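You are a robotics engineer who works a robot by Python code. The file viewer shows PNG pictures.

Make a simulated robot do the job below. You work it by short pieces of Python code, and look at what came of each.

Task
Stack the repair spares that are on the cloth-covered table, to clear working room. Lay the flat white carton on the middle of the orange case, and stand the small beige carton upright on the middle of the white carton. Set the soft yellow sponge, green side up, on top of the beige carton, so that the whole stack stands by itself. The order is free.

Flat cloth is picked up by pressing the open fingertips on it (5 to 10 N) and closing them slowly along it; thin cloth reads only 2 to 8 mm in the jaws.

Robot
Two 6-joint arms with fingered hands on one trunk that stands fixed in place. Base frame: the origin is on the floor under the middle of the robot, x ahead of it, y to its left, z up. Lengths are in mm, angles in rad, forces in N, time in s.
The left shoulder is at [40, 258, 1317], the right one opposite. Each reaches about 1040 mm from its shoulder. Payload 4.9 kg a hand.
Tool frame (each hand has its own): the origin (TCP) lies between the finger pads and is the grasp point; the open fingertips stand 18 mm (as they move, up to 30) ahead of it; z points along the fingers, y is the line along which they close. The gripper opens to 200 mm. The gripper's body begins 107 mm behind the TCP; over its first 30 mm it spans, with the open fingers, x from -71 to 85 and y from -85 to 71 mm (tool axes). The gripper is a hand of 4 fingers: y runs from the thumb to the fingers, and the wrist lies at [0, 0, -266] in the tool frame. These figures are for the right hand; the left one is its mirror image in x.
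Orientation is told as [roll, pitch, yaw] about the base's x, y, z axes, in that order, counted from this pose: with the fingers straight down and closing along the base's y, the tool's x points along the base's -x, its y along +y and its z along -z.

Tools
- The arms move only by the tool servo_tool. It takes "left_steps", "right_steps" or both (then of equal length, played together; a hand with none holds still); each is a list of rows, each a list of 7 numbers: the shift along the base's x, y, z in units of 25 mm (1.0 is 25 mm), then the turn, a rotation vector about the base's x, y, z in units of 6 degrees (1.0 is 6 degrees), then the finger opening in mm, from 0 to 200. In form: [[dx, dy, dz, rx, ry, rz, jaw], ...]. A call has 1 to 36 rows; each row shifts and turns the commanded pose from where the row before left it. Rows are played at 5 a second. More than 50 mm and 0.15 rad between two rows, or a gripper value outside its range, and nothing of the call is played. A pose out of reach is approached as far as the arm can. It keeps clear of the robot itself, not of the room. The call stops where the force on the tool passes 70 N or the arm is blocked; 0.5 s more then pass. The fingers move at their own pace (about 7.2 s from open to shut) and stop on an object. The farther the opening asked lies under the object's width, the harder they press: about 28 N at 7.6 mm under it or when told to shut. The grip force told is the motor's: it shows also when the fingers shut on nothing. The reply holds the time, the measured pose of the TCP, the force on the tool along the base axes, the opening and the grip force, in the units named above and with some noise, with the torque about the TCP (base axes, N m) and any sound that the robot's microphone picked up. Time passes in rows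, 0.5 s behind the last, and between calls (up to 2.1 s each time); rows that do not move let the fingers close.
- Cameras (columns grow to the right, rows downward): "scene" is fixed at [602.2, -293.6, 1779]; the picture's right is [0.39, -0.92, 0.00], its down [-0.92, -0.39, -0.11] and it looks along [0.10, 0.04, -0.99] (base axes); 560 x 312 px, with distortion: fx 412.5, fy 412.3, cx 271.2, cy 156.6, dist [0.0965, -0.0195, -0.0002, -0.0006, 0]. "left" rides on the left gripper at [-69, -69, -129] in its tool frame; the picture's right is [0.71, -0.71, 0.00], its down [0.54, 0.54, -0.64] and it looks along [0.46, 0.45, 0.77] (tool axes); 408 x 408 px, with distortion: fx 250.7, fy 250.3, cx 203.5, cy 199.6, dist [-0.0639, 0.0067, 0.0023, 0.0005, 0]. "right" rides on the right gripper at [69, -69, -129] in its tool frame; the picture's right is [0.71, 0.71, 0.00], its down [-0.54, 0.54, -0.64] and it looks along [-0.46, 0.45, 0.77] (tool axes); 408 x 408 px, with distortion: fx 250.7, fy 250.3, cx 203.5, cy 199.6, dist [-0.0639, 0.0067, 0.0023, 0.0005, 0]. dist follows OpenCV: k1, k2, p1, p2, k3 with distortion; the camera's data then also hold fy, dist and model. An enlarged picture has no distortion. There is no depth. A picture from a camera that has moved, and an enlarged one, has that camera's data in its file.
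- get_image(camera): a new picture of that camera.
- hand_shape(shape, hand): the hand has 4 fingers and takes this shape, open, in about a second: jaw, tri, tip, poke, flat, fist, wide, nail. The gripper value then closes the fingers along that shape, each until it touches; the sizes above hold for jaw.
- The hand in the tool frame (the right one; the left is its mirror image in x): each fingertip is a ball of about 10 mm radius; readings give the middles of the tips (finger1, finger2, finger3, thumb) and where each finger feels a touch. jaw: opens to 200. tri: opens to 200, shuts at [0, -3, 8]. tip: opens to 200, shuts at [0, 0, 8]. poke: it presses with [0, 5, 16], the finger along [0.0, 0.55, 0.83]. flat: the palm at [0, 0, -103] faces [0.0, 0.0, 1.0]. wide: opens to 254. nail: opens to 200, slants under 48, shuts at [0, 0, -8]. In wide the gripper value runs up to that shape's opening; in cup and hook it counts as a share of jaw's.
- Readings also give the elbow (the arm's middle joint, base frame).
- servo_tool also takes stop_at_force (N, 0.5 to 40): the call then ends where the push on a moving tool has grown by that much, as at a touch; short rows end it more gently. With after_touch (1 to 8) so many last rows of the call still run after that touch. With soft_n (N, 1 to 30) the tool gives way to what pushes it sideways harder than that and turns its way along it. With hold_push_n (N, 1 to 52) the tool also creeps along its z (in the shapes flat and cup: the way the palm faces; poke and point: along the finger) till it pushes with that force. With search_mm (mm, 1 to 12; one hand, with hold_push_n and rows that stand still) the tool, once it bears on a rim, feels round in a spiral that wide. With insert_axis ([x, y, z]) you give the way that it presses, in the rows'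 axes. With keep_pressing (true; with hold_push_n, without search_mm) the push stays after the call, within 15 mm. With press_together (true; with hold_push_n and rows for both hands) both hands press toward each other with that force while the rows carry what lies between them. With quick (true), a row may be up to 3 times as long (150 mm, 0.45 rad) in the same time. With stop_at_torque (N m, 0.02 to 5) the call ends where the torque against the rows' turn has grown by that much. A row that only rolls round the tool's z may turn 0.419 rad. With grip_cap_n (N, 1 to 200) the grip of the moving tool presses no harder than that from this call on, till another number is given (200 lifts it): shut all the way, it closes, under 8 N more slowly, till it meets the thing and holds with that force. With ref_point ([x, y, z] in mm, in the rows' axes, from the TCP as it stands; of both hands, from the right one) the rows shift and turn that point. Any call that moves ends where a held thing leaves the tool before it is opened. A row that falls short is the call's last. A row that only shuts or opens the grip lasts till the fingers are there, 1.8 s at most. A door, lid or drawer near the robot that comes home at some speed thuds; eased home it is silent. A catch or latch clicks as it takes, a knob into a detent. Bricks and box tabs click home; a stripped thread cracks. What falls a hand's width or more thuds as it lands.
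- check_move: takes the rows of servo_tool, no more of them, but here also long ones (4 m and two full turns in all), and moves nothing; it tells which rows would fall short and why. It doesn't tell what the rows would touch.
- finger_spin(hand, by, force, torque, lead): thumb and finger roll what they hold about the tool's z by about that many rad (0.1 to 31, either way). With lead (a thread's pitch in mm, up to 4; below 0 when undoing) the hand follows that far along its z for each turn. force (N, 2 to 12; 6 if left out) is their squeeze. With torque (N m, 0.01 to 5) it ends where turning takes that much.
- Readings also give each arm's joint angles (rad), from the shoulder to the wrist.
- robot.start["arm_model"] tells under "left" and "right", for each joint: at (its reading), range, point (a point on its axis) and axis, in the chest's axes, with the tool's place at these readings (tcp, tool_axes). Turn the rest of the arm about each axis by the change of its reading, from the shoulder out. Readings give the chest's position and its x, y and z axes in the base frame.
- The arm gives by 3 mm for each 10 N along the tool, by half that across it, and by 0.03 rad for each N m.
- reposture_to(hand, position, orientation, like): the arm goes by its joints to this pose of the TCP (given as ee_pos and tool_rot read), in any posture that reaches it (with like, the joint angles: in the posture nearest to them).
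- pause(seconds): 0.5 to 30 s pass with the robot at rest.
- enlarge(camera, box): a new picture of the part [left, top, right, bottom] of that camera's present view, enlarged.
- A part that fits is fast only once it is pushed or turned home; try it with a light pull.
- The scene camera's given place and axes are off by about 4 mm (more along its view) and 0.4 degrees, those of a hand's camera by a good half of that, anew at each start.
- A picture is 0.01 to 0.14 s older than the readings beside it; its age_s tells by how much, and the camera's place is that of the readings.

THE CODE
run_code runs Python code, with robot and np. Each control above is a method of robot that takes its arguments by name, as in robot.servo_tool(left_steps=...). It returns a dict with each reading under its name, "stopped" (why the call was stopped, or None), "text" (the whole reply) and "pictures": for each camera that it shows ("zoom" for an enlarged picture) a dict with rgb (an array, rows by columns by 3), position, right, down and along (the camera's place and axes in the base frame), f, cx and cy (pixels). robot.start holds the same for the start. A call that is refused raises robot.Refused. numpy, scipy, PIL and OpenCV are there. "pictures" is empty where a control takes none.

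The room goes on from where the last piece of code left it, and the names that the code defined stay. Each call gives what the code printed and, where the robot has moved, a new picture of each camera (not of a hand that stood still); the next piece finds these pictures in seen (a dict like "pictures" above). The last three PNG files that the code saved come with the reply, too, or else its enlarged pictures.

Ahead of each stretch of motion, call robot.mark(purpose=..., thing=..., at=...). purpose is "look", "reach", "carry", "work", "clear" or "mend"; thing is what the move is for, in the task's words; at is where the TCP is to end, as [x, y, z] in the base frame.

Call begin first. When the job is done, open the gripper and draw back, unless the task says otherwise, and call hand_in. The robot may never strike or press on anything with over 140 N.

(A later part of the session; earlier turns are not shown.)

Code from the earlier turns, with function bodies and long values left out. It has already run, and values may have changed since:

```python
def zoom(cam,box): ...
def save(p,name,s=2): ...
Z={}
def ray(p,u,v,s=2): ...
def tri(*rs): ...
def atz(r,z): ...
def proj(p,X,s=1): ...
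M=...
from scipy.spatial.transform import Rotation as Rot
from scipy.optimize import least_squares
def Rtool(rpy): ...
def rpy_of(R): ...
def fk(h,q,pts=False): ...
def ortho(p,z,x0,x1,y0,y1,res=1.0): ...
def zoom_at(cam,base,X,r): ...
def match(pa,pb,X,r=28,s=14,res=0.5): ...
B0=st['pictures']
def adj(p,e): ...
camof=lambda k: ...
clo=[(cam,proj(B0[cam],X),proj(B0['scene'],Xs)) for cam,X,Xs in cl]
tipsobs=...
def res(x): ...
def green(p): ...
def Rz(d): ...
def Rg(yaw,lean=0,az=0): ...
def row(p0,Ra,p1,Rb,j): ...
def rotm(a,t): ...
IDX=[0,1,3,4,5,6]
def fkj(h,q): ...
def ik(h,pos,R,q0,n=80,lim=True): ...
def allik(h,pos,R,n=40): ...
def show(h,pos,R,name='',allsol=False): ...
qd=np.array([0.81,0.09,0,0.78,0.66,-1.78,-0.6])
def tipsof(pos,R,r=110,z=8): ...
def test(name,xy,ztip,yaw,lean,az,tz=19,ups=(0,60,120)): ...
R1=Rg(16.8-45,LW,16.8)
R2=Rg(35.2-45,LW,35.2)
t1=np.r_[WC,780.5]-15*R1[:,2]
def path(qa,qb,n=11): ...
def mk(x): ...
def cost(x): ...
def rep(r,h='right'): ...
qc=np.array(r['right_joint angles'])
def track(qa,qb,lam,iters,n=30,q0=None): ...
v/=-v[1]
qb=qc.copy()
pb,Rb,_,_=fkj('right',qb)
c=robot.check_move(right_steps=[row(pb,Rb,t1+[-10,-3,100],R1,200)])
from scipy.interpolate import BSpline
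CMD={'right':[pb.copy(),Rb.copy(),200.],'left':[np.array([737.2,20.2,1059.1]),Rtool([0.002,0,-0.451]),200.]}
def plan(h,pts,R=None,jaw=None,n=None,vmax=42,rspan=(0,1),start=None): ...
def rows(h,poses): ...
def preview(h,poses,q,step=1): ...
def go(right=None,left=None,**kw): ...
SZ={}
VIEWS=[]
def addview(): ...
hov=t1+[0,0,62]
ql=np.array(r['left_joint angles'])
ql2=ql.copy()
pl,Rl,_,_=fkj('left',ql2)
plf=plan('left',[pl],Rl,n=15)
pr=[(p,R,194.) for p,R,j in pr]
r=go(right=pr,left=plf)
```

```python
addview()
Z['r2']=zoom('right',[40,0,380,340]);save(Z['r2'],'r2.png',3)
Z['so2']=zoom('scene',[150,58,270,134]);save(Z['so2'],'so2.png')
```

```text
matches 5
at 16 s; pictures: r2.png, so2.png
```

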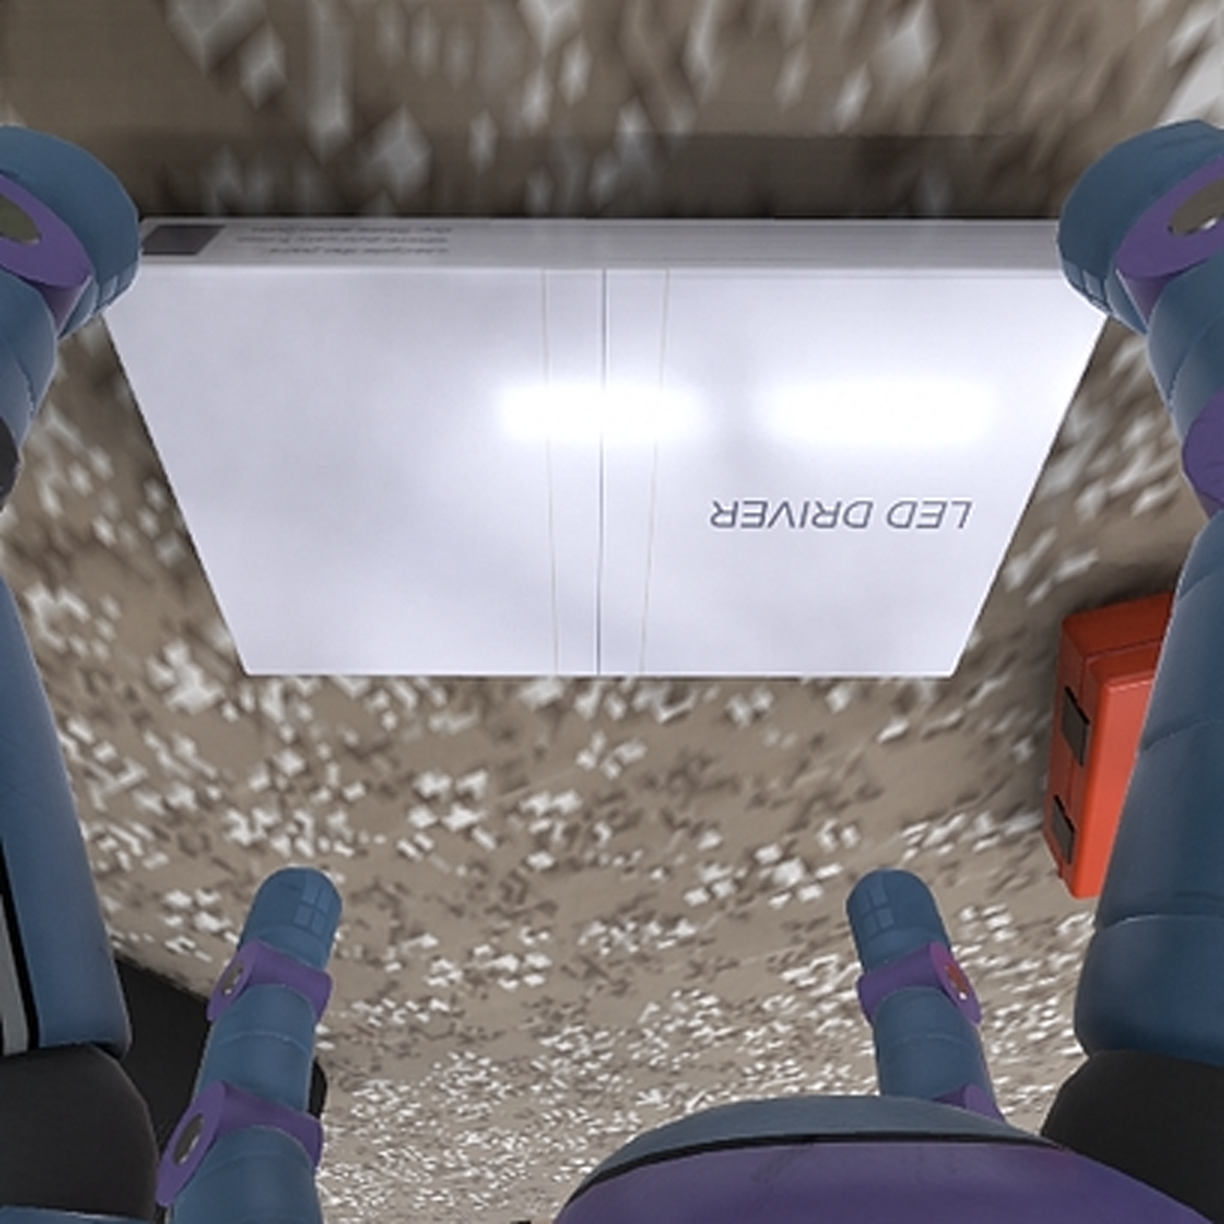

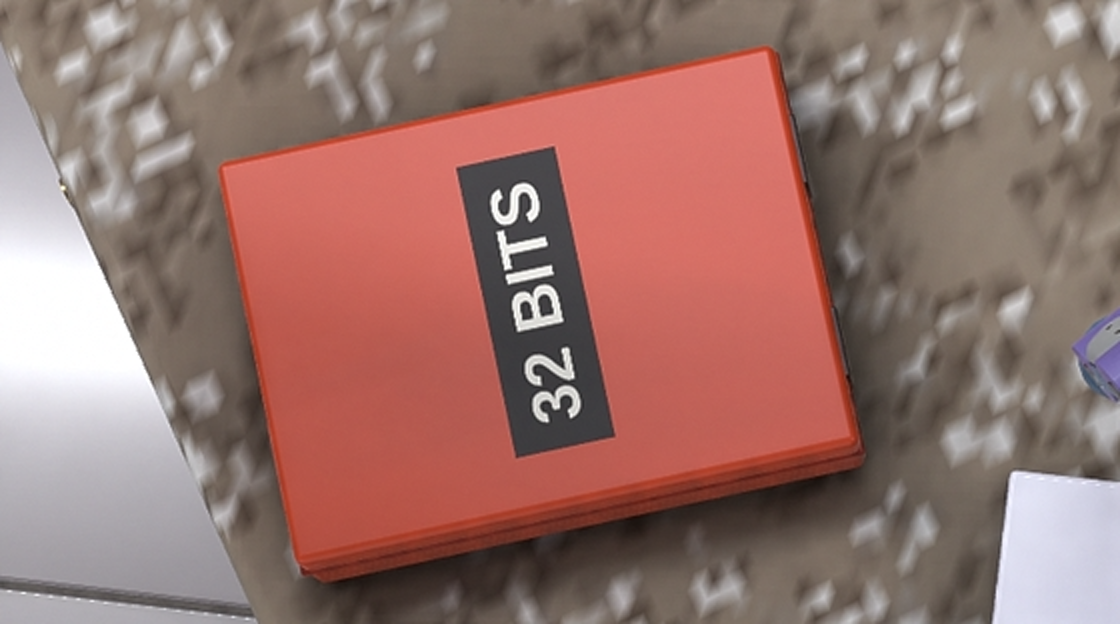

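```python
def adjc(p,e):  # error given in the camera's own axes
    A=np.array([p['right'],p['down'],p['along']]).T
    return adj(p,np.r_[A@e[:3],A@e[3:]])
M2={'w_far_left':(953,676),'w_far_right':(246,674),'w_seam_far':(598,674),'w_seam_near':(604.5,268)}
def pts(x):
    out={}
    for k,v in M.items():
        if k=='b_near_right_bot':continue
        rs=[]
        for a,u,w in v:
            c=camof(a);p=adj(Z[a],x[:6]) if c=='scene' else adj(Z[a],x[12:18]) if c=='left' else adj(adjc(Z[a],x[6:12]),x[19:25])
            rs.append(ray(p,u,w))
        if k in M2: rs.append(ray(adj(adjc(Z['r2'],x[6:12]),x[31:37]),*M2[k],3))
        out[k]=(tri(*rs)[0],rs)
    return out
def res2(x):
    zt=x[18];r=list(x[:6]/np.array([2.5,2.5,5,.25,.25,.25]))+list(x[6:18]/np.array([1.6,1.6,1.6,.18,.18,.18]*2))+list(x[19:]/np.array([.6,.6,.6,.08,.08,.08]*3))
    S=adj(B0['scene'],x[:6]);C={'right':adj(adjc(B0['right'],x[6:12]),x[19:25]),'left':adj(B0['left'],x[12:18])}
    for cam,a,b in clo: r+=list((atz(ray(C[cam],*a,1),zt)-atz(ray(S,*b,1),zt))[:2]/0.4)
    for i,(base,obs) in enumerate(VIEWS):
        c=adj(adjc(base,x[6:12]),x[25+6*i:31+6*i])
        for a,b in obs: r+=list((atz(ray(c,*a,1),zt)-atz(ray(S,*b,1),zt))[:2]/0.4)
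    for k,(X,rs) in pts(x).items():
        for o,d in rs: r+=list(np.cross(X-o,d)/0.5)
    for k,X,uv in tipsobs: r+=list((atz(ray(adj(Z[k],x[:6]),*uv),X[2])-X)[:2]/1.8)
    return np.array(r)
sol=least_squares(res2,np.r_[np.zeros(18),761,np.zeros(18)],loss='soft_l1',jac='3-point');XB=sol.x
print(np.round(XB,2).tolist(),sol.cost,np.sqrt(np.diag(np.linalg.inv(sol.jac.T@sol.jac)))[18])
P={k:v[0] for k,v in pts(XB).items()}
for o in 'wbo': print(o,np.mean([P[o+s] for s in('_far_left','_far_right','_near_left','_near_right')],0))
print(np.mean([P['o_lab%d'%i] for i in (1,2,3,4)],0),P['w_seam_far'],P['w_seam_near'],P['w_near_left_bot'],P['b_near_left_bot'])
```

```text
[0.78, -0.15, 0.56, 0.09, 0.15, 0.19, 0.23, -0.65, 0.73, -0.04, -0.33, -0.14, 0.67, -2.94, 0.31, -0.22, -0.06, -0.08, 760.81, -0.09, -0.28, -0.01, -0.01, 0.02, -0.07, 0.2, 0.07, -0.11, 0.0, -0.05, -0.02, -0.05, 0.24, 0.08, -0.05, 0.01, 0.08] 17.07015961814316 1.3246358159048999
w [ 761.8 -312.1  793.9]
b [ 788.  -537.6  858.2]
o [775.7 -48.3 793.9]
[775.9 -47.9 794.5] [ 813.5 -297.   794.2] [ 709.5 -328.   794.8] [ 679.8 -229.6  762. ] [ 747.9 -496.1  760.6]
at 16 s; pictures: none, as the robot has not moved
```

```python
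WC=np.array([761.7,-312.3]);OC=np.array([775.8,-48.1]);BC=np.array([788.,-537.6]);SC=np.array([662.9,-452.0])
def sync(r,h='right'): CMD[h][0]=np.array(r[h+'_ee_pos'],float)
sync(r)
t1=np.r_[WC,781.3]-8.5*R1[:,2];print(t1)
robot.mark(purpose='reach',thing='flat white carton',at=t1.round(1).tolist())
r=go(right=plan('right',[t1],jaw=187,n=7))
```

```text
[ 760.8 -312.6  789.7]
t 18.1 stopped None
   right_ee_pos [759.4, -312.4, 792.4]
   right_tool_rot [0.082, -0.08, -0.495]
   right_wrist_force [1.3, 0.4, 1.1]
   right_ft_torque [0.01, 0.04, 0.01]
   right_grip_width 183.3
   right_gripper_force 0.0
   right_shape jaw
   right_fingertips [[102.9, -0.3, 7.9], [-0.1, 103.5, 7.8], [-102.8, 0.3, 7.6], [-0.3, -102.9, 8.0]]
   right_joint angles [0.819, 0.093, 0.0, 0.752, 0.654, -1.772, -0.6]
   right_elbow [336.3, -291.7, 1086.8]
   right joints allow a turn about the tool's z of [3.491, -2.269]
   cmd [ 760.8 -312.6  789.7] [0.078, -0.078, -0.495]
at 18 s; pictures: scene, right
```

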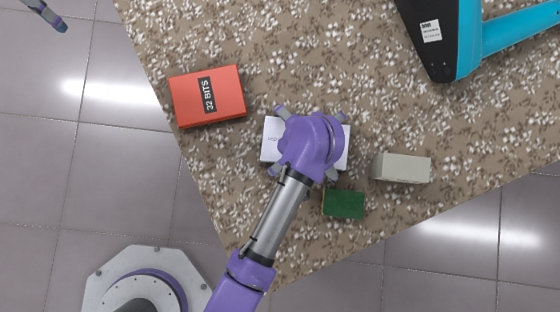

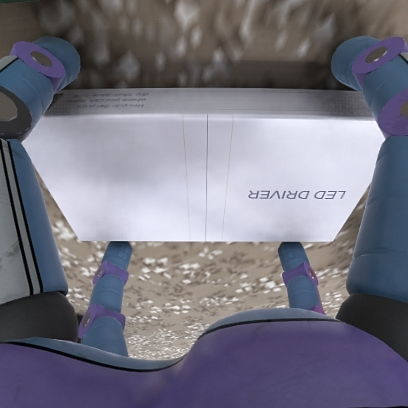

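```python
sync(r);t1=np.array([760.8,-312.6,788.9])
ps=[(t1,R1,168.)]*2+[(t1,R1,150.)]*6
r=go(right=ps,grip_cap_n=16)
```

```text
t 20.8 stopped None
   right_ee_pos [761.3, -313.3, 788.6]
   right_tool_rot [0.077, -0.074, -0.495]
   right_wrist_force [0.6, -0.4, -0.3]
   right_mean force [0.1, 0.19, 0.17]
   right_ft_torque [-0.04, 0.07, 0.08]
   right_grip_width 153.8
   right_gripper_force 14.7
   right_shape jaw
   right_fingertips [[84.0, -3.5, 8.9], [-1.4, 83.4, 8.9], [-84.3, 1.7, 8.6], [-1.0, -88.6, 9.6]]
   right_touch [[79.1, 2.2, 9.0], [3.5, 79.0, 7.6], [-79.1, -3.0, 7.6], [-4.7, -83.2, 10.8]]
   right_joint angles [0.833, 0.091, 0.0, 0.721, 0.641, -1.754, -0.609]
   right_elbow [337.8, -291.6, 1093.1]
   right joints allow a turn about the tool's z of [3.491, -2.269]
   cmd [ 760.8 -312.6  788.9] [0.078, -0.078, -0.495]
at 21 s; pictures: scene, right
```

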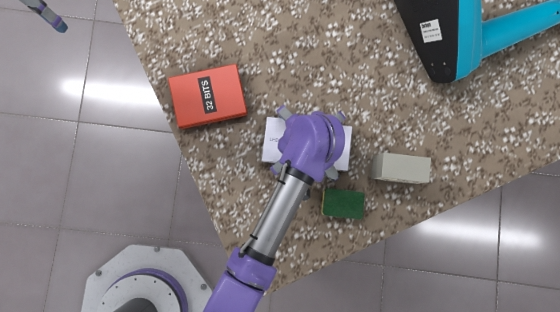

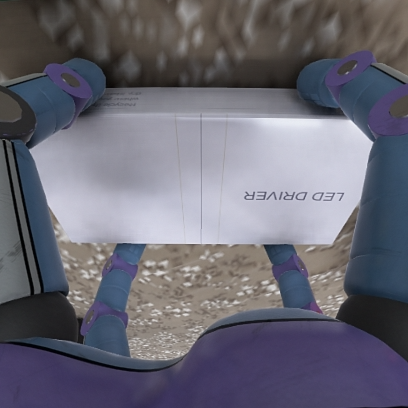

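```python
g0=seen['right']
t2=np.r_[OC,814.2]-8.5*R2[:,2]
robot.mark(purpose='carry',thing='flat white carton',at=t2.round(1).tolist())
r=go(right=plan('right',[t1+[0,0,28]],n=4))
```

```text
t 22.1 stopped None
   right_ee_pos [760.2, -311.7, 815.4]
   right_tool_rot [0.078, -0.078, -0.496]
   right_wrist_force [-0.5, 0.1, -1.6]
   right_ft_torque [0.0, -0.01, -0.01]
   right_grip_width 152.9
   right_gripper_force 11.6
   right_shape jaw
   right_fingertips [[84.0, -3.5, 8.9], [-1.4, 83.4, 8.9], [-83.8, 1.4, 9.3], [0.2, -89.3, 9.2]]
   right_touch [[80.2, 2.4, 9.8], [2.7, 78.9, 8.1], [-79.1, -3.4, 7.9], [-5.2, -84.2, 9.6]]
   right_joint angles [0.82, 0.094, 0.0, 0.812, 0.693, -1.854, -0.555]
   right_elbow [333.1, -291.1, 1089.5]
   right joints allow a turn about the tool's z of [3.491, -2.443]
   cmd [ 760.8 -312.6  816.9] [0.078, -0.078, -0.495]
at 22 s; pictures: scene, right
```

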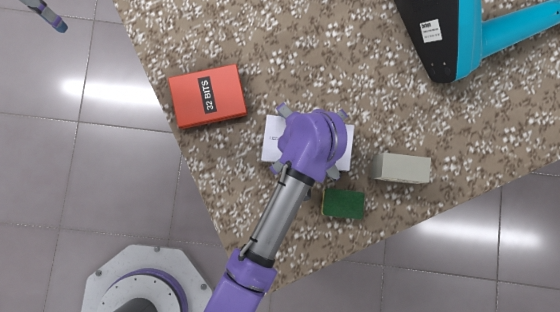

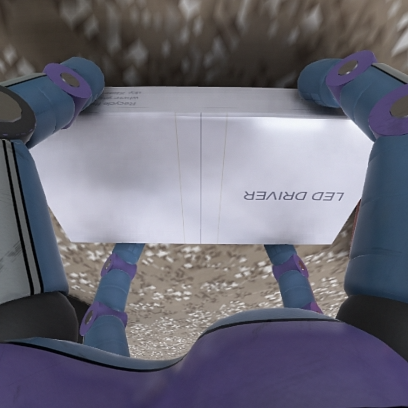

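```python
Z['r3']=zoom('right',[40,0,380,340]);save(Z['r3'],'r3.png',3)
c=adjc(seen['right'],XB[6:12])
for uv in ((62,242),(332,244),(201,113),(201,243)): print(atz(ray(c,*uv,1),820.8))
```

```text
[ 847.  -408.   820.8]
[ 786.  -199.1  820.8]
[ 709.4 -331.   820.8]
[ 814.6 -300.4  820.8]
at 22 s; pictures: r3.png
```

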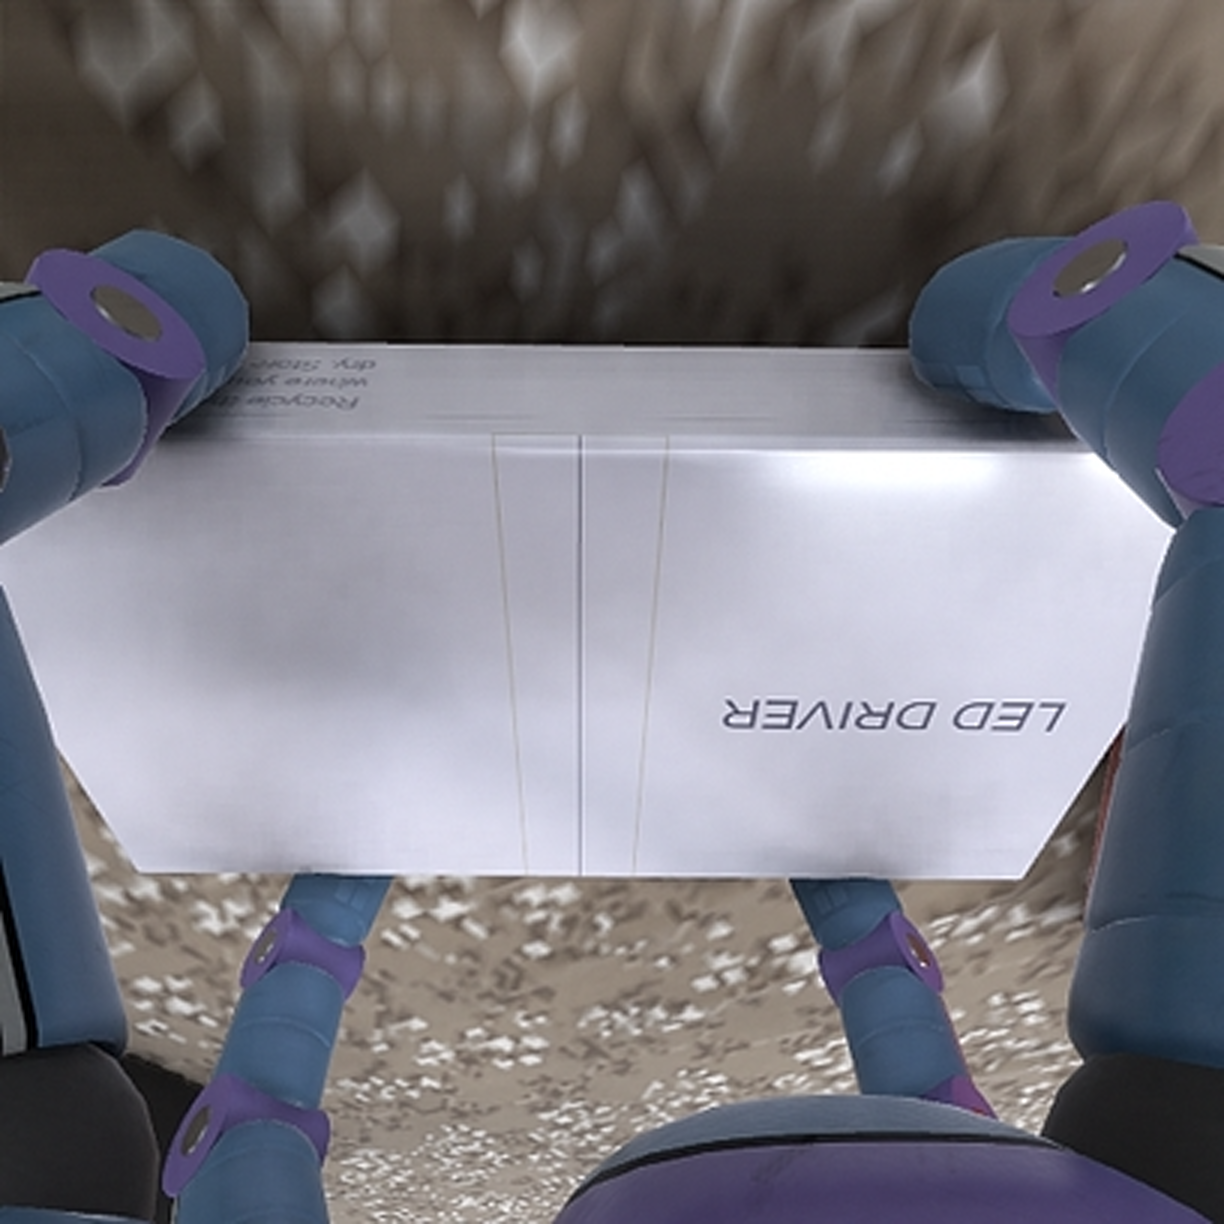

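```python
R2=Rz(19)@R1;off=Rz(19)@np.array([1.8,-4.0,0])
t2=np.r_[OC,822.2]-off
ps=plan('right',[[761,-305,858],t2+[0,-8,45],t2+[0,0,10]],R2,rspan=(0.1,0.92),n=14)
c=robot.check_move(right_steps=rows('right',ps+[(t2-[0,0,3],R2,150.)]));print(c['text'])
print(ik('right',t2-[0,0,3],R2,qd)[0].round(2).tolist())
if c['text'].startswith('every row'):
    robot.mark(purpose='carry',thing='flat white carton',at=t2.round(1).tolist())
    r=go(right=ps)
    Z['s4']=zoom('scene',[130,45,290,145]);save(Z['s4'],'s4.png')
```

```text
every row is in reach
right fingertips at the last pose, as now bent (base frame): [[691.0, -33.0, 802.0], [789.0, 38.0, 815.0], [856.0, -57.0, 815.0], [760.0, -132.0, 802.0]]
[1.08, -0.26, 0.0, 0.31, 0.38, -1.56, -0.71]
t 25.3 stopped None
   right_ee_pos [772.2, -45.3, 831.3]
   right_tool_rot [0.078, -0.077, -0.161]
   right_wrist_force [-0.3, -0.3, -1.9]
   right_ft_torque [0.0, 0.0, -0.01]
   right_grip_width 152.8
   right_gripper_force 11.8
   right_shape jaw
   right_fingertips [[84.4, -1.9, 9.4], [-1.4, 83.4, 8.9], [-83.8, 1.4, 9.3], [0.2, -89.3, 9.2]]
   right_touch [[80.2, 2.3, 9.4], [2.7, 79.7, 7.9], [-79.2, -4.4, 8.3], [-5.0, -84.4, 9.7]]
   right_joint angles [1.042, -0.264, 0.0, 0.422, 0.407, -1.651, -0.681]
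   right_elbow [368.0, -161.8, 1164.3]
   right joints allow a turn about the tool's z of [3.665, -2.269]
   cmd [772.8 -44.9 832.2] [0.078, -0.078, -0.164]
at 25 s; pictures: scene, right, s4.png
```

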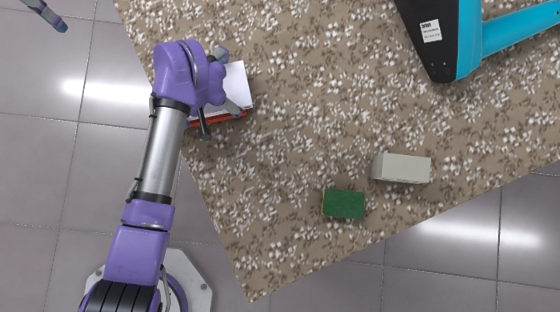

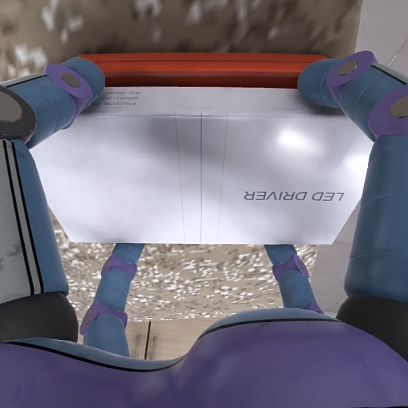

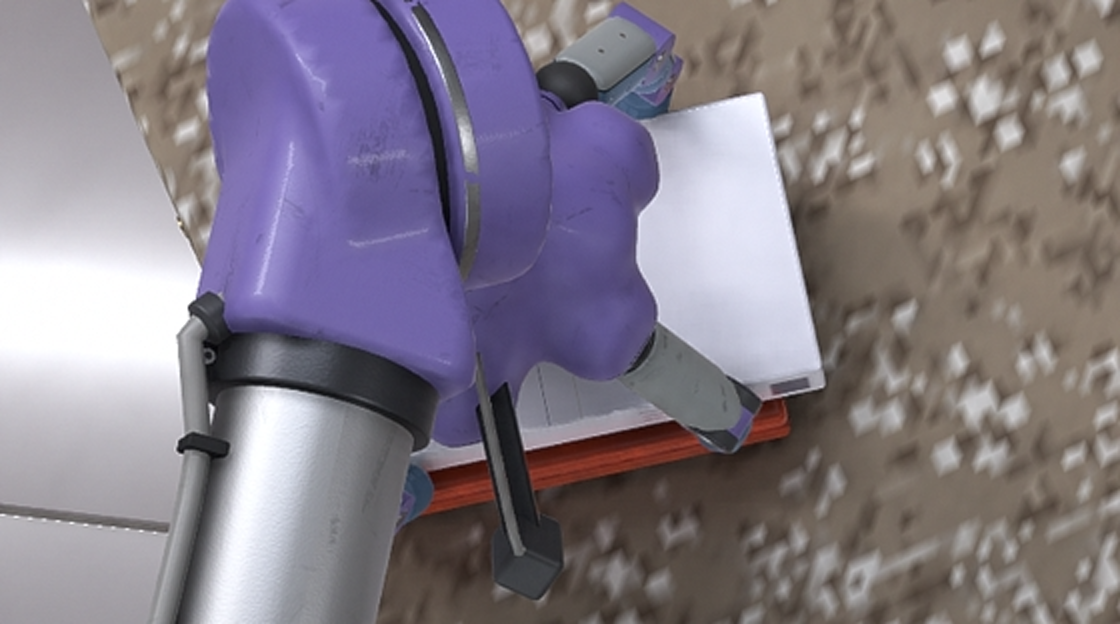

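```python
S=adj(Z['s4'],XB[:6]);a=atz(ray(S,763,92),836.8);b=atz(ray(S,824,372),836.8)
d=(a-b)/np.linalg.norm(a-b);cen=(a+b)/2+103.5*np.array([-d[1],d[0],0]);print(cen,np.linalg.norm(a-b),np.degrees(np.arctan2(d[1],d[0])))
if np.linalg.norm(cen[:2]-OC)<3:
    p=CMD['right'][0].copy()
    r=go(right=[(p+[0.4,0.2,-dz],R2,150.) for dz in (3,5.5,7.5,9,10,11,11.5)],stop_at_force=3.0)
```

```text
[773.1 -49.1 836.8] 109.791672769186 35.49917451483383
t 27.0 stopped stopped in row 6 (right hand): the force on the tool changed by as much as was asked; the commanded pose now lies on the row's line, as far along as the tool got
   right_ee_pos [773.4, -45.0, 822.3]
   right_tool_rot [0.077, -0.077, -0.161]
   right_wrist_force [0.1, -1.3, 0.1]
   right_ft_torque [-0.08, 0.07, -0.04]
   right_grip_width 152.8
   right_gripper_force 11.6
   right_shape jaw
   right_fingertips [[84.4, -1.9, 9.4], [-1.4, 83.4, 8.9], [-83.8, 1.4, 9.3], [0.2, -89.3, 9.2]]
   right_touch [[79.6, 2.1, 8.2], [3.6, 80.7, 7.8], [-78.8, -4.3, 7.3], [-5.6, -83.5, 9.6]]
   right_joint angles [1.08, -0.262, 0.0, 0.33, 0.386, -1.58, -0.702]
   right_elbow [373.9, -163.0, 1174.5]
   right joints allow a turn about the tool's z of [3.665, -2.269]
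   stopped in row 6 (right hand) the force on the tool changed by as much as was asked; the commanded pose now lies on the row's line, as far along as the tool got
   cmd [773.4 -45.  822.3] [0.077, -0.077, -0.161]
at 27 s; pictures: scene, right
```

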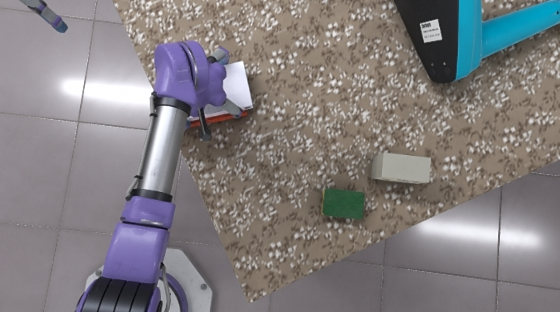

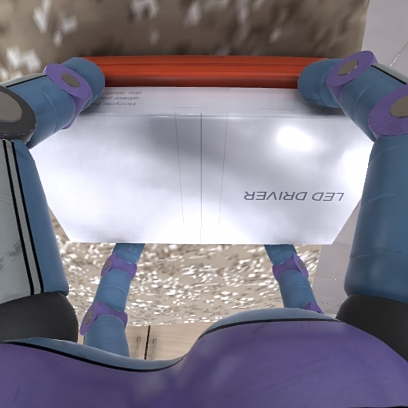

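```python
R3=Rg(16.5-45,14.5,-10);t3=np.r_[BC,826]-8.5*R3[:,2]
p=CMD['right'][0].copy();Rn=CMD['right'][1].copy()
rel=[(p,Rn,182.)]
ps=plan('right',[p+[0,0,50],p+[-5,0,125],t3+[-8,0,125],t3+[0,0,55],t3],R3,jaw=126,rspan=(0.1,0.8),n=26)
ps=[(a,b,182. if a[2]<p[2]+45 and i<10 else 126.) for i,(a,b,j) in enumerate(ps)]
preview('right',rel+ps,r['right_joint angles'])
tt=tipsof(t3,R3,50,8.5);print(((tt-np.r_[BC,760.8])@Rz(16.5)))
```

```text
[773.4 -45.  822.3] [1.08, -0.26, 0.0, 0.32, 0.38, -1.57, -0.71] 0.0 806.0
   [773.4 -45.  825.3] [1.07, -0.26, 0.0, 0.35, 0.39, -1.59, -0.7] 0.0 809.0
   [773.4 -45.  833.9] [1.05, -0.26, 0.0, 0.41, 0.41, -1.65, -0.68] 0.0 818.0
   [773.2 -45.  847.7] [1.03, -0.27, 0.0, 0.48, 0.43, -1.72, -0.65] 0.0 831.0
   [772.9 -45.  866.3] [1.01, -0.27, 0.0, 0.56, 0.46, -1.8, -0.62] 0.0 850.0
   [772.1 -45.  889. ] [1.0, -0.28, 0.0, 0.63, 0.5, -1.89, -0.58] 0.0 873.0
   [770.6 -46.4 915.3] [0.99, -0.29, 0.0, 0.73, 0.53, -1.99, -0.52] 0.0 898.0
   [770.  -71.1 930.9] [0.96, -0.26, 0.0, 0.83, 0.58, -2.07, -0.49] 0.0 912.0
   [ 770.2 -102.8  938.7] [0.93, -0.22, 0.0, 0.91, 0.63, -2.13, -0.47] 0.0 919.0
   [ 770.6 -137.4  943.9] [0.9, -0.18, 0.0, 0.97, 0.67, -2.17, -0.46] 0.0 923.0
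   [ 771.1 -174.1  947.6] [0.88, -0.12, 0.0, 1.02, 0.72, -2.2, -0.45] 0.0 925.0
   [ 771.7 -212.3  950.2] [0.87, -0.07, 0.0, 1.06, 0.76, -2.21, -0.45] 0.0 927.0
   [ 772.4 -251.5  952. ] [0.86, -0.0, 0.0, 1.08, 0.8, -2.22, -0.45] 0.0 927.0
   [ 773.2 -291.3  953.3] [0.85, 0.06, 0.0, 1.1, 0.84, -2.2, -0.47] 0.0 927.0
   [ 774. -331.  954.] [0.85, 0.12, 0.0, 1.09, 0.86, -2.18, -0.49] 0.0 926.0
   [ 774.8 -370.2  954.1] [0.85, 0.19, 0.0, 1.08, 0.88, -2.14, -0.51] 0.0 925.0
   [ 775.7 -408.5  953.4] [0.86, 0.24, 0.0, 1.05, 0.89, -2.1, -0.55] 0.0 923.0
   [ 776.7 -445.4  951.7] [0.87, 0.3, 0.0, 1.01, 0.89, -2.04, -0.59] 0.0 920.0
   [ 777.9 -480.2  948.4] [0.89, 0.34, 0.0, 0.96, 0.89, -1.98, -0.64] 0.0 915.0
   [ 779.3 -512.2  942.4] [0.91, 0.38, 0.0, 0.88, 0.87, -1.91, -0.7] 0.0 909.0
   [ 781.5 -536.7  927.3] [0.94, 0.4, 0.0, 0.78, 0.84, -1.82, -0.79] 0.0 893.0
   [ 784.  -537.2  900.9] [0.95, 0.39, 0.0, 0.71, 0.79, -1.73, -0.84] 0.0 867.0
   [ 785.2 -537.2  878.2] [0.95, 0.39, 0.0, 0.64, 0.75, -1.65, -0.89] 0.0 844.0
   [ 785.7 -537.2  859.7] [0.96, 0.38, 0.0, 0.58, 0.72, -1.58, -0.92] 0.0 826.0
   [ 785.9 -537.2  845.8] [0.97, 0.37, 0.0, 0.53, 0.69, -1.53, -0.95] 0.0 812.0
   [ 785.9 -537.2  837.2] [0.98, 0.37, 0.0, 0.49, 0.67, -1.49, -0.97] 0.0 803.0
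   [ 785.9 -537.2  834.2] [0.99, 0.37, 0.0, 0.48, 0.67, -1.48, -0.98] 0.0 800.0
every row is in reach
right fingertips at the last pose, as now bent (base frame): [[716.0, -499.0, 805.0], [829.0, -464.0, 833.0], [860.0, -576.0, 846.0], [746.0, -615.0, 818.0]]
[[-34.   34.7  53.3]
 [ 34.9  35.6  69.2]
 [ 34.  -34.7  77.1]
 [-34.9 -35.6  61.2]]
at 27 s; pictures: scene
```

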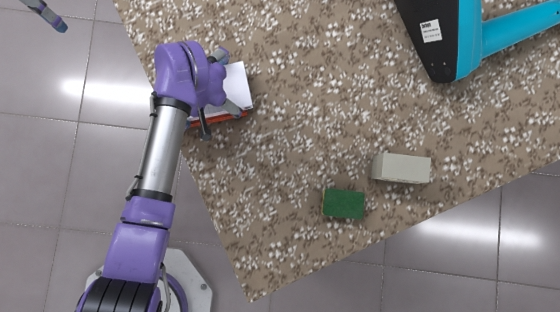

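```python
t3=np.r_[BC,828]-8.5*R3[:,2]
robot.mark(purpose='clear',thing='flat white carton',at=(p+[0,0,48]).round(1).tolist())
r=go(right=rel+plan('right',[p+[0,0,48]],jaw=182,n=4))
if not r['stopped'] and r['right_grip_width']>172:
    robot.mark(purpose='reach',thing='small beige carton',at=t3.round(1).tolist())
    ps=plan('right',[p+[-3,-30,100],t3+[-4,0,115],t3+[0,0,50]],R3,jaw=128,rspan=(0.05,0.85),n=19)
    print(np.array([a for a,b,j in ps[-6:]]))
    r=go(right=ps)
    Z['s5']=zoom('scene',[130,45,290,145]);save(Z['s5'],'s5.png')
```

```text
t 29.3 stopped None
   right_ee_pos [772.8, -43.8, 871.7]
   right_tool_rot [0.08, -0.079, -0.161]
   right_wrist_force [0.5, 0.4, 0.3]
   right_ft_torque [0.01, -0.02, 0.0]
   right_grip_width 182.7
   right_gripper_force 0.0
   right_shape jaw
   right_fingertips [[101.1, 0.2, 7.7], [-0.1, 101.5, 8.0], [-101.2, 0.1, 8.6], [-0.1, -100.8, 7.3]]
   right_joint angles [1.012, -0.276, 0.0, 0.578, 0.469, -1.817, -0.613]
   right_elbow [361.9, -155.2, 1152.4]
   right joints allow a turn about the tool's z of [3.491, -2.269]
   cmd [773.4 -45.  870.3] [0.077, -0.077, -0.161]
[[ 781.  -468.6  933.5]
 [ 782.3 -497.8  926.4]
 [ 783.6 -520.3  915.6]
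 [ 784.8 -533.3  901.9]
 [ 785.6 -537.   890.5]
 [ 785.9 -537.2  886.2]]
t 33.5 stopped None
   right_ee_pos [786.4, -538.1, 885.1]
   right_tool_rot [0.082, -0.236, -0.512]
   right_wrist_force [0.2, -0.3, -0.3]
   right_ft_torque [0.0, 0.02, 0.01]
   right_grip_width 127.8
   right_gripper_force 0.1
   right_shape jaw
   right_fingertips [[73.8, 0.3, 8.3], [-0.8, 73.4, 8.3], [-73.3, -0.5, 7.9], [0.0, -73.8, 7.8]]
   right_joint angles [0.963, 0.386, 0.0, 0.648, 0.756, -1.67, -0.873]
   right_elbow [343.4, -397.8, 1147.4]
   right joints allow a turn about the tool's z of [3.84, -2.094]
   cmd [ 785.9 -537.2  886.2] [0.082, -0.24, -0.507]
at 34 s; pictures: scene, right, s5.png
```

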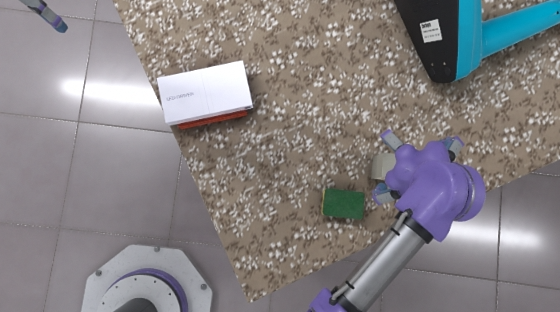

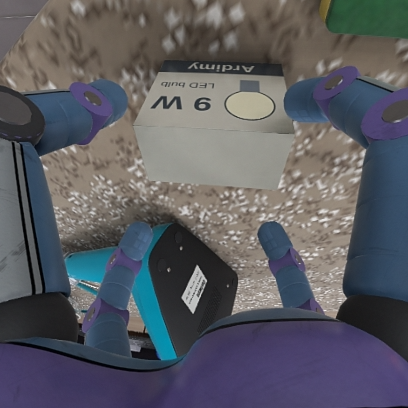

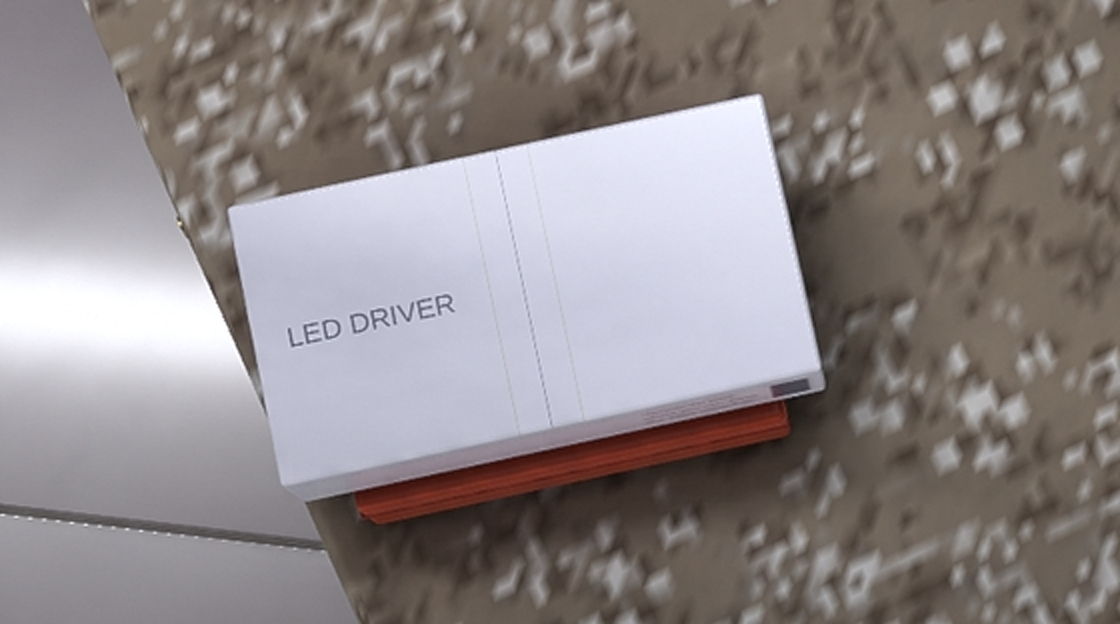

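```python
S=adj(Z['s5'],XB[:6]);W=np.array([atz(ray(S,*uv),827.5) for uv in((228,208),(762,94),(823,371),(281,485))]);WC2=W.mean(0)[:2];print(WC2,OC)
c=adjc(seen['right'],XB[6:12]);Bq=np.array([atz(ray(c,*uv,1),858.2) for uv in ((133,125),(294,134),(277,188),(147,180))]);print(Bq,Bq.mean(0),BC)
if np.linalg.norm(Bq.mean(0)[:2]-BC)<2.5:
    ps=plan('right',[t3],jaw=116,n=5)
    r=go(right=ps+[(t3,R3,92.)]*2+[(t3,R3,70.)]*5,grip_cap_n=11)
```

```text
[775.3 -47.3] [775.8 -48.1]
[[ 775.9 -593.6  858.2]
 [ 746.8 -495.3  858.2]
 [ 796.8 -480.1  858.2]
 [ 828.3 -579.6  858.2]] [ 787.  -537.2  858.2] [ 788.  -537.6]
t 37.7 stopped None
   right_ee_pos [785.7, -536.2, 835.5]
   right_tool_rot [0.082, -0.238, -0.514]
   right_wrist_force [-0.1, -1.2, 0.4]
   right_mean force [-0.07, -0.11, -0.11]
   right_ft_torque [-0.02, -0.03, 0.05]
   right_grip_width 82.1
   right_gripper_force 11.5
   right_shape jaw
   right_fingertips [[47.5, -1.8, 6.5], [-1.6, 46.4, 7.2], [-47.4, 2.0, 6.9], [0.0, -49.5, 6.9]]
   right_touch [[41.7, 2.5, 7.2], [2.9, 42.2, 5.0], [-42.7, -3.1, 5.0], [-4.5, -44.0, 8.1]]
   right_joint angles [0.99, 0.368, 0.0, 0.48, 0.668, -1.487, -0.97]
   right_elbow [349.3, -391.3, 1156.0]
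   right joints allow a turn about the tool's z of [3.84, -1.92]
   cmd [ 785.9 -537.2  836.2] [0.082, -0.24, -0.507]
at 38 s; pictures: scene, right
```

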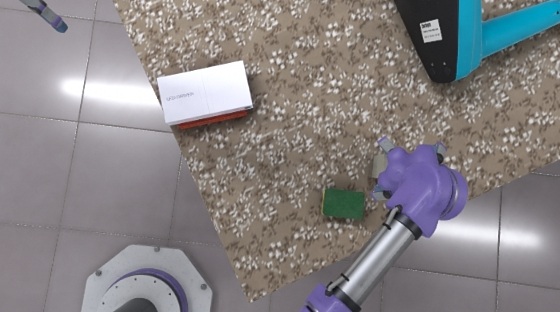

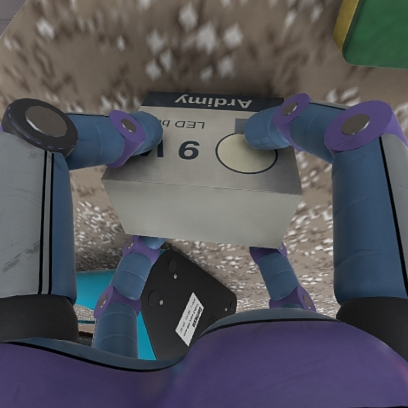

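```python
c=adjc(seen['right'],XB[6:12]);Bq=np.array([atz(ray(c,*uv,1),858.2) for uv in ((102,179),(302,194),(279,249),(126,234))])
d=(Bq[1]-Bq[0])+(Bq[2]-Bq[3]);ang=np.degrees(np.arctan2(d[1],d[0]))-90
print(Bq,Bq.mean(0),ang,atz(ray(c,148,91,1),760.8))
pg=np.array(r['right_ee_pos']);turn=35.4-ang
off=Rz(turn)@np.r_[Bq.mean(0)[:2]+[0.5,-0.2]-pg[:2],0];R4=Rz(turn)@R3
t4=np.r_[WC2,pg[2]+66.8]-off;print(t4,off)
ps=plan('right',[t3+[0,0,45],t3+[-3,25,108],t4+[0,-12,48],t4+[0,0,11]],R4,rspan=(0.15,0.92),n=22)
ck=robot.check_move(right_steps=rows('right',ps+[(t4-[0,0,3],R4,70.)]));print(ck['text'])
print(np.array([a for a,b,j in ps[::2]]))
if ck['text'].startswith('every row') and np.linalg.norm(off)<8:
    robot.mark(purpose='carry',thing='small beige carton',at=t4.round(1).tolist())
    r=go(right=ps)
    Z['r6']=zoom('right',[40,0,380,340]);save(Z['r6'],'r6.png',3)
```

```text
[[ 774.6 -594.1  858.2]
 [ 745.6 -496.3  858.2]
 [ 802.7 -477.4  858.2]
 [ 832.4 -580.5  858.2]] [ 788.8 -537.1  858.2] 16.295833912348044 [ 780.3 -594.   760.8]
[771.6 -47.5 902.3] [3.8 0.2 0. ]
right hand would fall short: row 20, 21, 22 (row 20: the arm would meet the robot's body; short by 7.0 mm and 0.0 rad; no clear posture reaches the last pose from here; it does with the tool turned by [0.244, -0.052, 0.07] rad about the base axes)
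right fingertips at the last pose, as now bent (base frame): [[728.0, -41.0, 881.0], [782.0, -1.0, 897.0], [819.0, -53.0, 904.0], [765.0, -95.0, 889.0]]
[[ 785.9 -537.2  839.7]
 [ 785.7 -535.8  865.1]
 [ 784.5 -525.8  909.9]
 [ 782.3 -472.4  934.9]
 [ 780.2 -401.2  943. ]
 [ 778.2 -324.4  946.5]
 [ 776.3 -247.5  947.5]
 [ 774.5 -175.8  945.8]
 [ 773.  -114.6  940.5]
 [ 772.   -69.7  930.4]
 [ 771.6  -49.   916.4]]
at 38 s; pictures: scene
```

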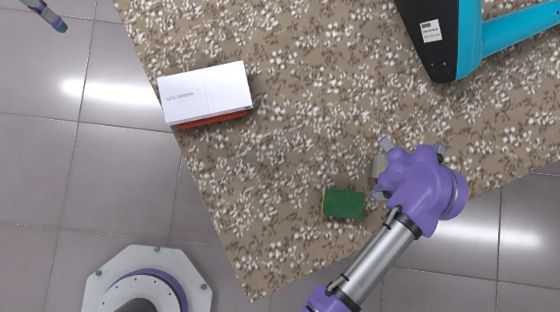

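```python
off0=np.r_[Bq.mean(0)[:2]+[0.5,-0.2]-pg[:2],0]
for turn in (-25,-10,0,10,19,22,25,28,32,36,40,50):
    R4=Rz(turn)@R3;t4=np.r_[WC2,pg[2]+66.8]-Rz(turn)@off0
    ps=plan('right',[t3+[0,0,45],t3+[-3,25,100],t4+[0,-12,35],t4+[0,0,11]],R4,rspan=(0.15,0.85),n=22)
    ck=robot.check_move(right_steps=rows('right',ps+[(t4-[0,0,3],R4,70.),(t4+[0,0,30],R4,70.),(t4+[0,0,60],R4,70.)]))
    q=ik('right',t4,R4,qd)[0];print(turn,np.round(q,3).tolist(),ck['text'].split('\n')[0])
```

```text
-25 [0.919, -0.377, 0.0, 0.765, 0.181, -1.886, 0.226] right hand would fall short: row 19, 20, 21, 22, 24 (row 19: the arm would meet the robot's body; short by 20.0 mm and 0.0 rad; no clear posture reaches the last pose from here; it does with the tool turned by [0.244, -0.035, 0.052] rad about the base axes)
-10 [0.86, -0.368, 0.0, 0.873, 0.22, -1.88, -0.072] right hand would fall short: row 19, 20, 21, 24 (row 19: the arm would meet the robot's body; short by 19.0 mm and 0.0 rad; no clear posture reaches the last pose from here; it does with the tool turned by [0.262, 0.035, 0.052] rad about the base axes)
0 [0.834, -0.357, 0.0, 0.922, 0.261, -1.878, -0.265] right hand would fall short: row 19, 20, 21, 24 (row 19: the arm would meet the robot's body; short by 12.0 mm and 0.0 rad; no clear posture reaches the last pose from here; it does with the tool turned by [0.244, 0.07, 0.052] rad about the base axes)
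10 [0.818, -0.342, 0.0, 0.954, 0.312, -1.879, -0.453] right hand would fall short: row 20, 21, 24 (row 20: the arm would meet the robot's body; short by 15.0 mm and 0.0 rad; no clear posture reaches the last pose from here; it does with the tool turned by [0.227, 0.122, 0.052] rad about the base axes)
19 [0.812, -0.327, 0.0, 0.971, 0.366, -1.883, -0.616] right hand would fall short: row 20, 21, 24 (row 20: the arm would meet the robot's body; short by 5.0 mm and 0.0 rad; no clear posture reaches the last pose from here; it does with the tool turned by [0.244, -0.052, 0.07] rad about the base axes)
22 [0.812, -0.321, 0.0, 0.973, 0.384, -1.885, -0.67] right hand would fall short: row 21, 22, 24 (row 21: the arm would meet the robot's body; short by 9.0 mm and 0.0 rad; no clear posture reaches the last pose from here; it does with the tool turned by [0.244, -0.035, 0.07] rad about the base axes)
25 [0.812, -0.315, 0.0, 0.975, 0.404, -1.887, -0.723] right hand would fall short: row 21, 24 (row 21: the arm would meet the robot's body; short by 5.0 mm and 0.0 rad; no clear posture reaches the last pose from here; it does with the tool turned by [0.262, -0.017, 0.07] rad about the base axes)
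28 [0.813, -0.309, 0.0, 0.975, 0.423, -1.89, -0.776] right hand would fall short: row 24, 25 (row 24: the arm would meet the robot's body; short by 14.0 mm and 0.0 rad; another posture of the arm reaches the last pose)
32 [0.816, -0.301, 0.0, 0.972, 0.45, -1.894, -0.846] every row is in reach
36 [0.82, -0.293, 0.0, 0.968, 0.476, -1.898, -0.915] every row is in reach
40 [0.826, -0.285, 0.0, 0.961, 0.503, -1.903, -0.984] every row is in reach
50 [0.846, -0.264, 0.0, 0.932, 0.568, -1.915, -1.154] every row is in reach
at 38 s; pictures: scene
```

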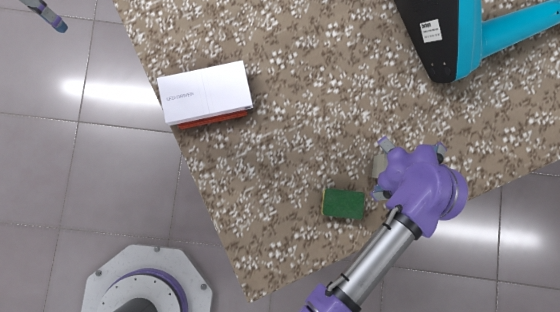

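```python
turn=35;R4=Rz(turn)@R3;t4=np.r_[WC2,pg[2]+66.8]-Rz(turn)@off0
ps=plan('right',[t3+[0,0,45],t3+[-3,25,104],t4+[0,-12,38],t4+[0,0,11]],R4,rspan=(0.15,0.85),n=22)
ck=robot.check_move(right_steps=rows('right',ps));print(ck['text'])
if ck['text'].startswith('every row'):
    robot.mark(purpose='carry',thing='small beige carton',at=t4.round(1).tolist())
    r=go(right=ps)
    Z['r6']=zoom('right',[40,0,380,340]);save(Z['r6'],'r6.png',3)
```

```text
every row is in reach
right fingertips at the last pose, as now bent (base frame): [[728.0, -54.0, 895.0], [769.0, 0.0, 911.0], [819.0, -40.0, 918.0], [779.0, -96.0, 903.0]]
t 42.6 stopped None
   right_ee_pos [770.0, -48.0, 914.6]
   right_tool_rot [0.081, -0.239, 0.098]
   right_wrist_force [-0.2, -0.2, -0.9]
   right_ft_torque [-0.04, -0.02, 0.01]
   right_grip_width 82.2
   right_gripper_force 10.8
   right_shape jaw
   right_fingertips [[48.1, -1.9, 6.0], [-0.9, 47.2, 7.0], [-46.9, 1.0, 7.0], [0.0, -49.5, 6.9]]
   right_touch [[42.9, 2.6, 8.0], [2.9, 42.2, 5.7], [-43.5, -3.5, 6.3], [-5.0, -43.6, 7.9]]
   right_joint angles [0.829, -0.298, 0.0, 0.984, 0.485, -1.936, -0.873]
   right_elbow [322.9, -151.1, 1100.4]
   right joints allow a turn about the tool's z of [3.84, -2.094]
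   cmd [771.8 -48.6 913.3] [0.082, -0.24, 0.104]
at 43 s; pictures: scene, right, r6.png
```

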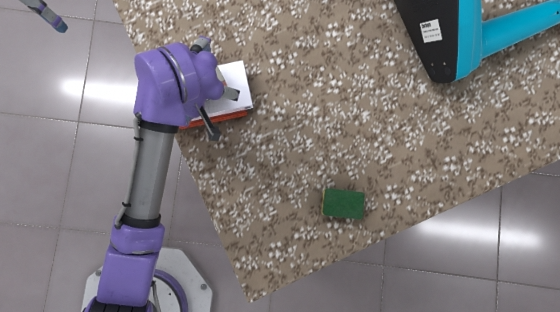

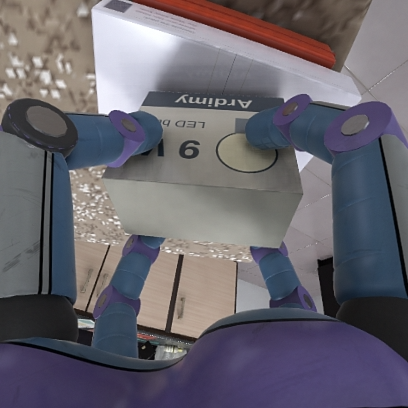

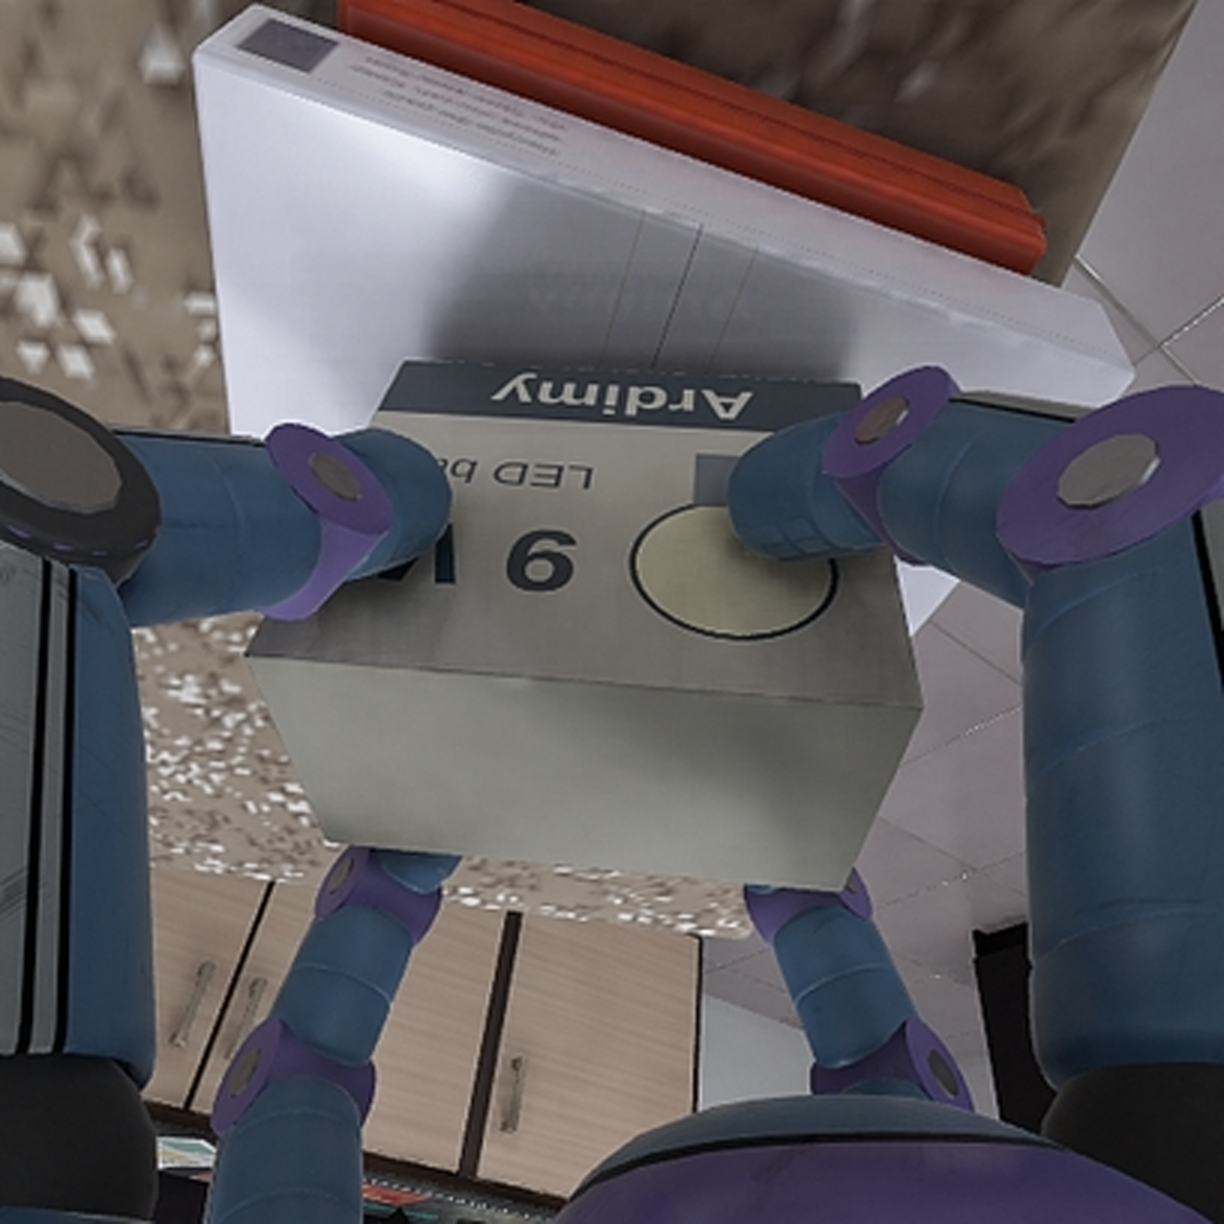

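```python
c=adjc(Z['r6'],XB[6:12])
loc=np.array([[-27.5,-51.8,97.5],[-27.5,51.8,97.5],[27.5,51.8,97.5],[27.5,-51.8,97.5],[-27.5,-51.8,0],[-27.5,51.8,0]])
uv=np.array([(246,655),(921,709),(842,890),(328,840),(404,360),(858,383)])
f=lambda x:np.concatenate([proj(c,x[:3]+Rot.from_euler('xyz',x[3:],degrees=True).apply(l),3)-u for l,u in zip(loc,uv)])
s=least_squares(f,[775,-47,840,0,0,51]);print(s.x,s.fun)
a=atz(ray(c,193,50,3),827.5);b=atz(ray(c,1137,375,3),827.5);d=(b-a)/np.linalg.norm(b-a);print(np.linalg.norm(b-a),(a+b)/2+54.6*np.array([d[1],-d[0],0]))
```

```text
[776.  -45.3 838.9  -0.3  -3.2  50.9] [ 0.4 -1.   0.4 -1.6 -4.   2.   2.6  3.2 -0.1 -1.1  0.7 -0.9]
206.29433905854094 [775.1 -46.7 827.5]
at 43 s; pictures: none, as the robot has not moved
```

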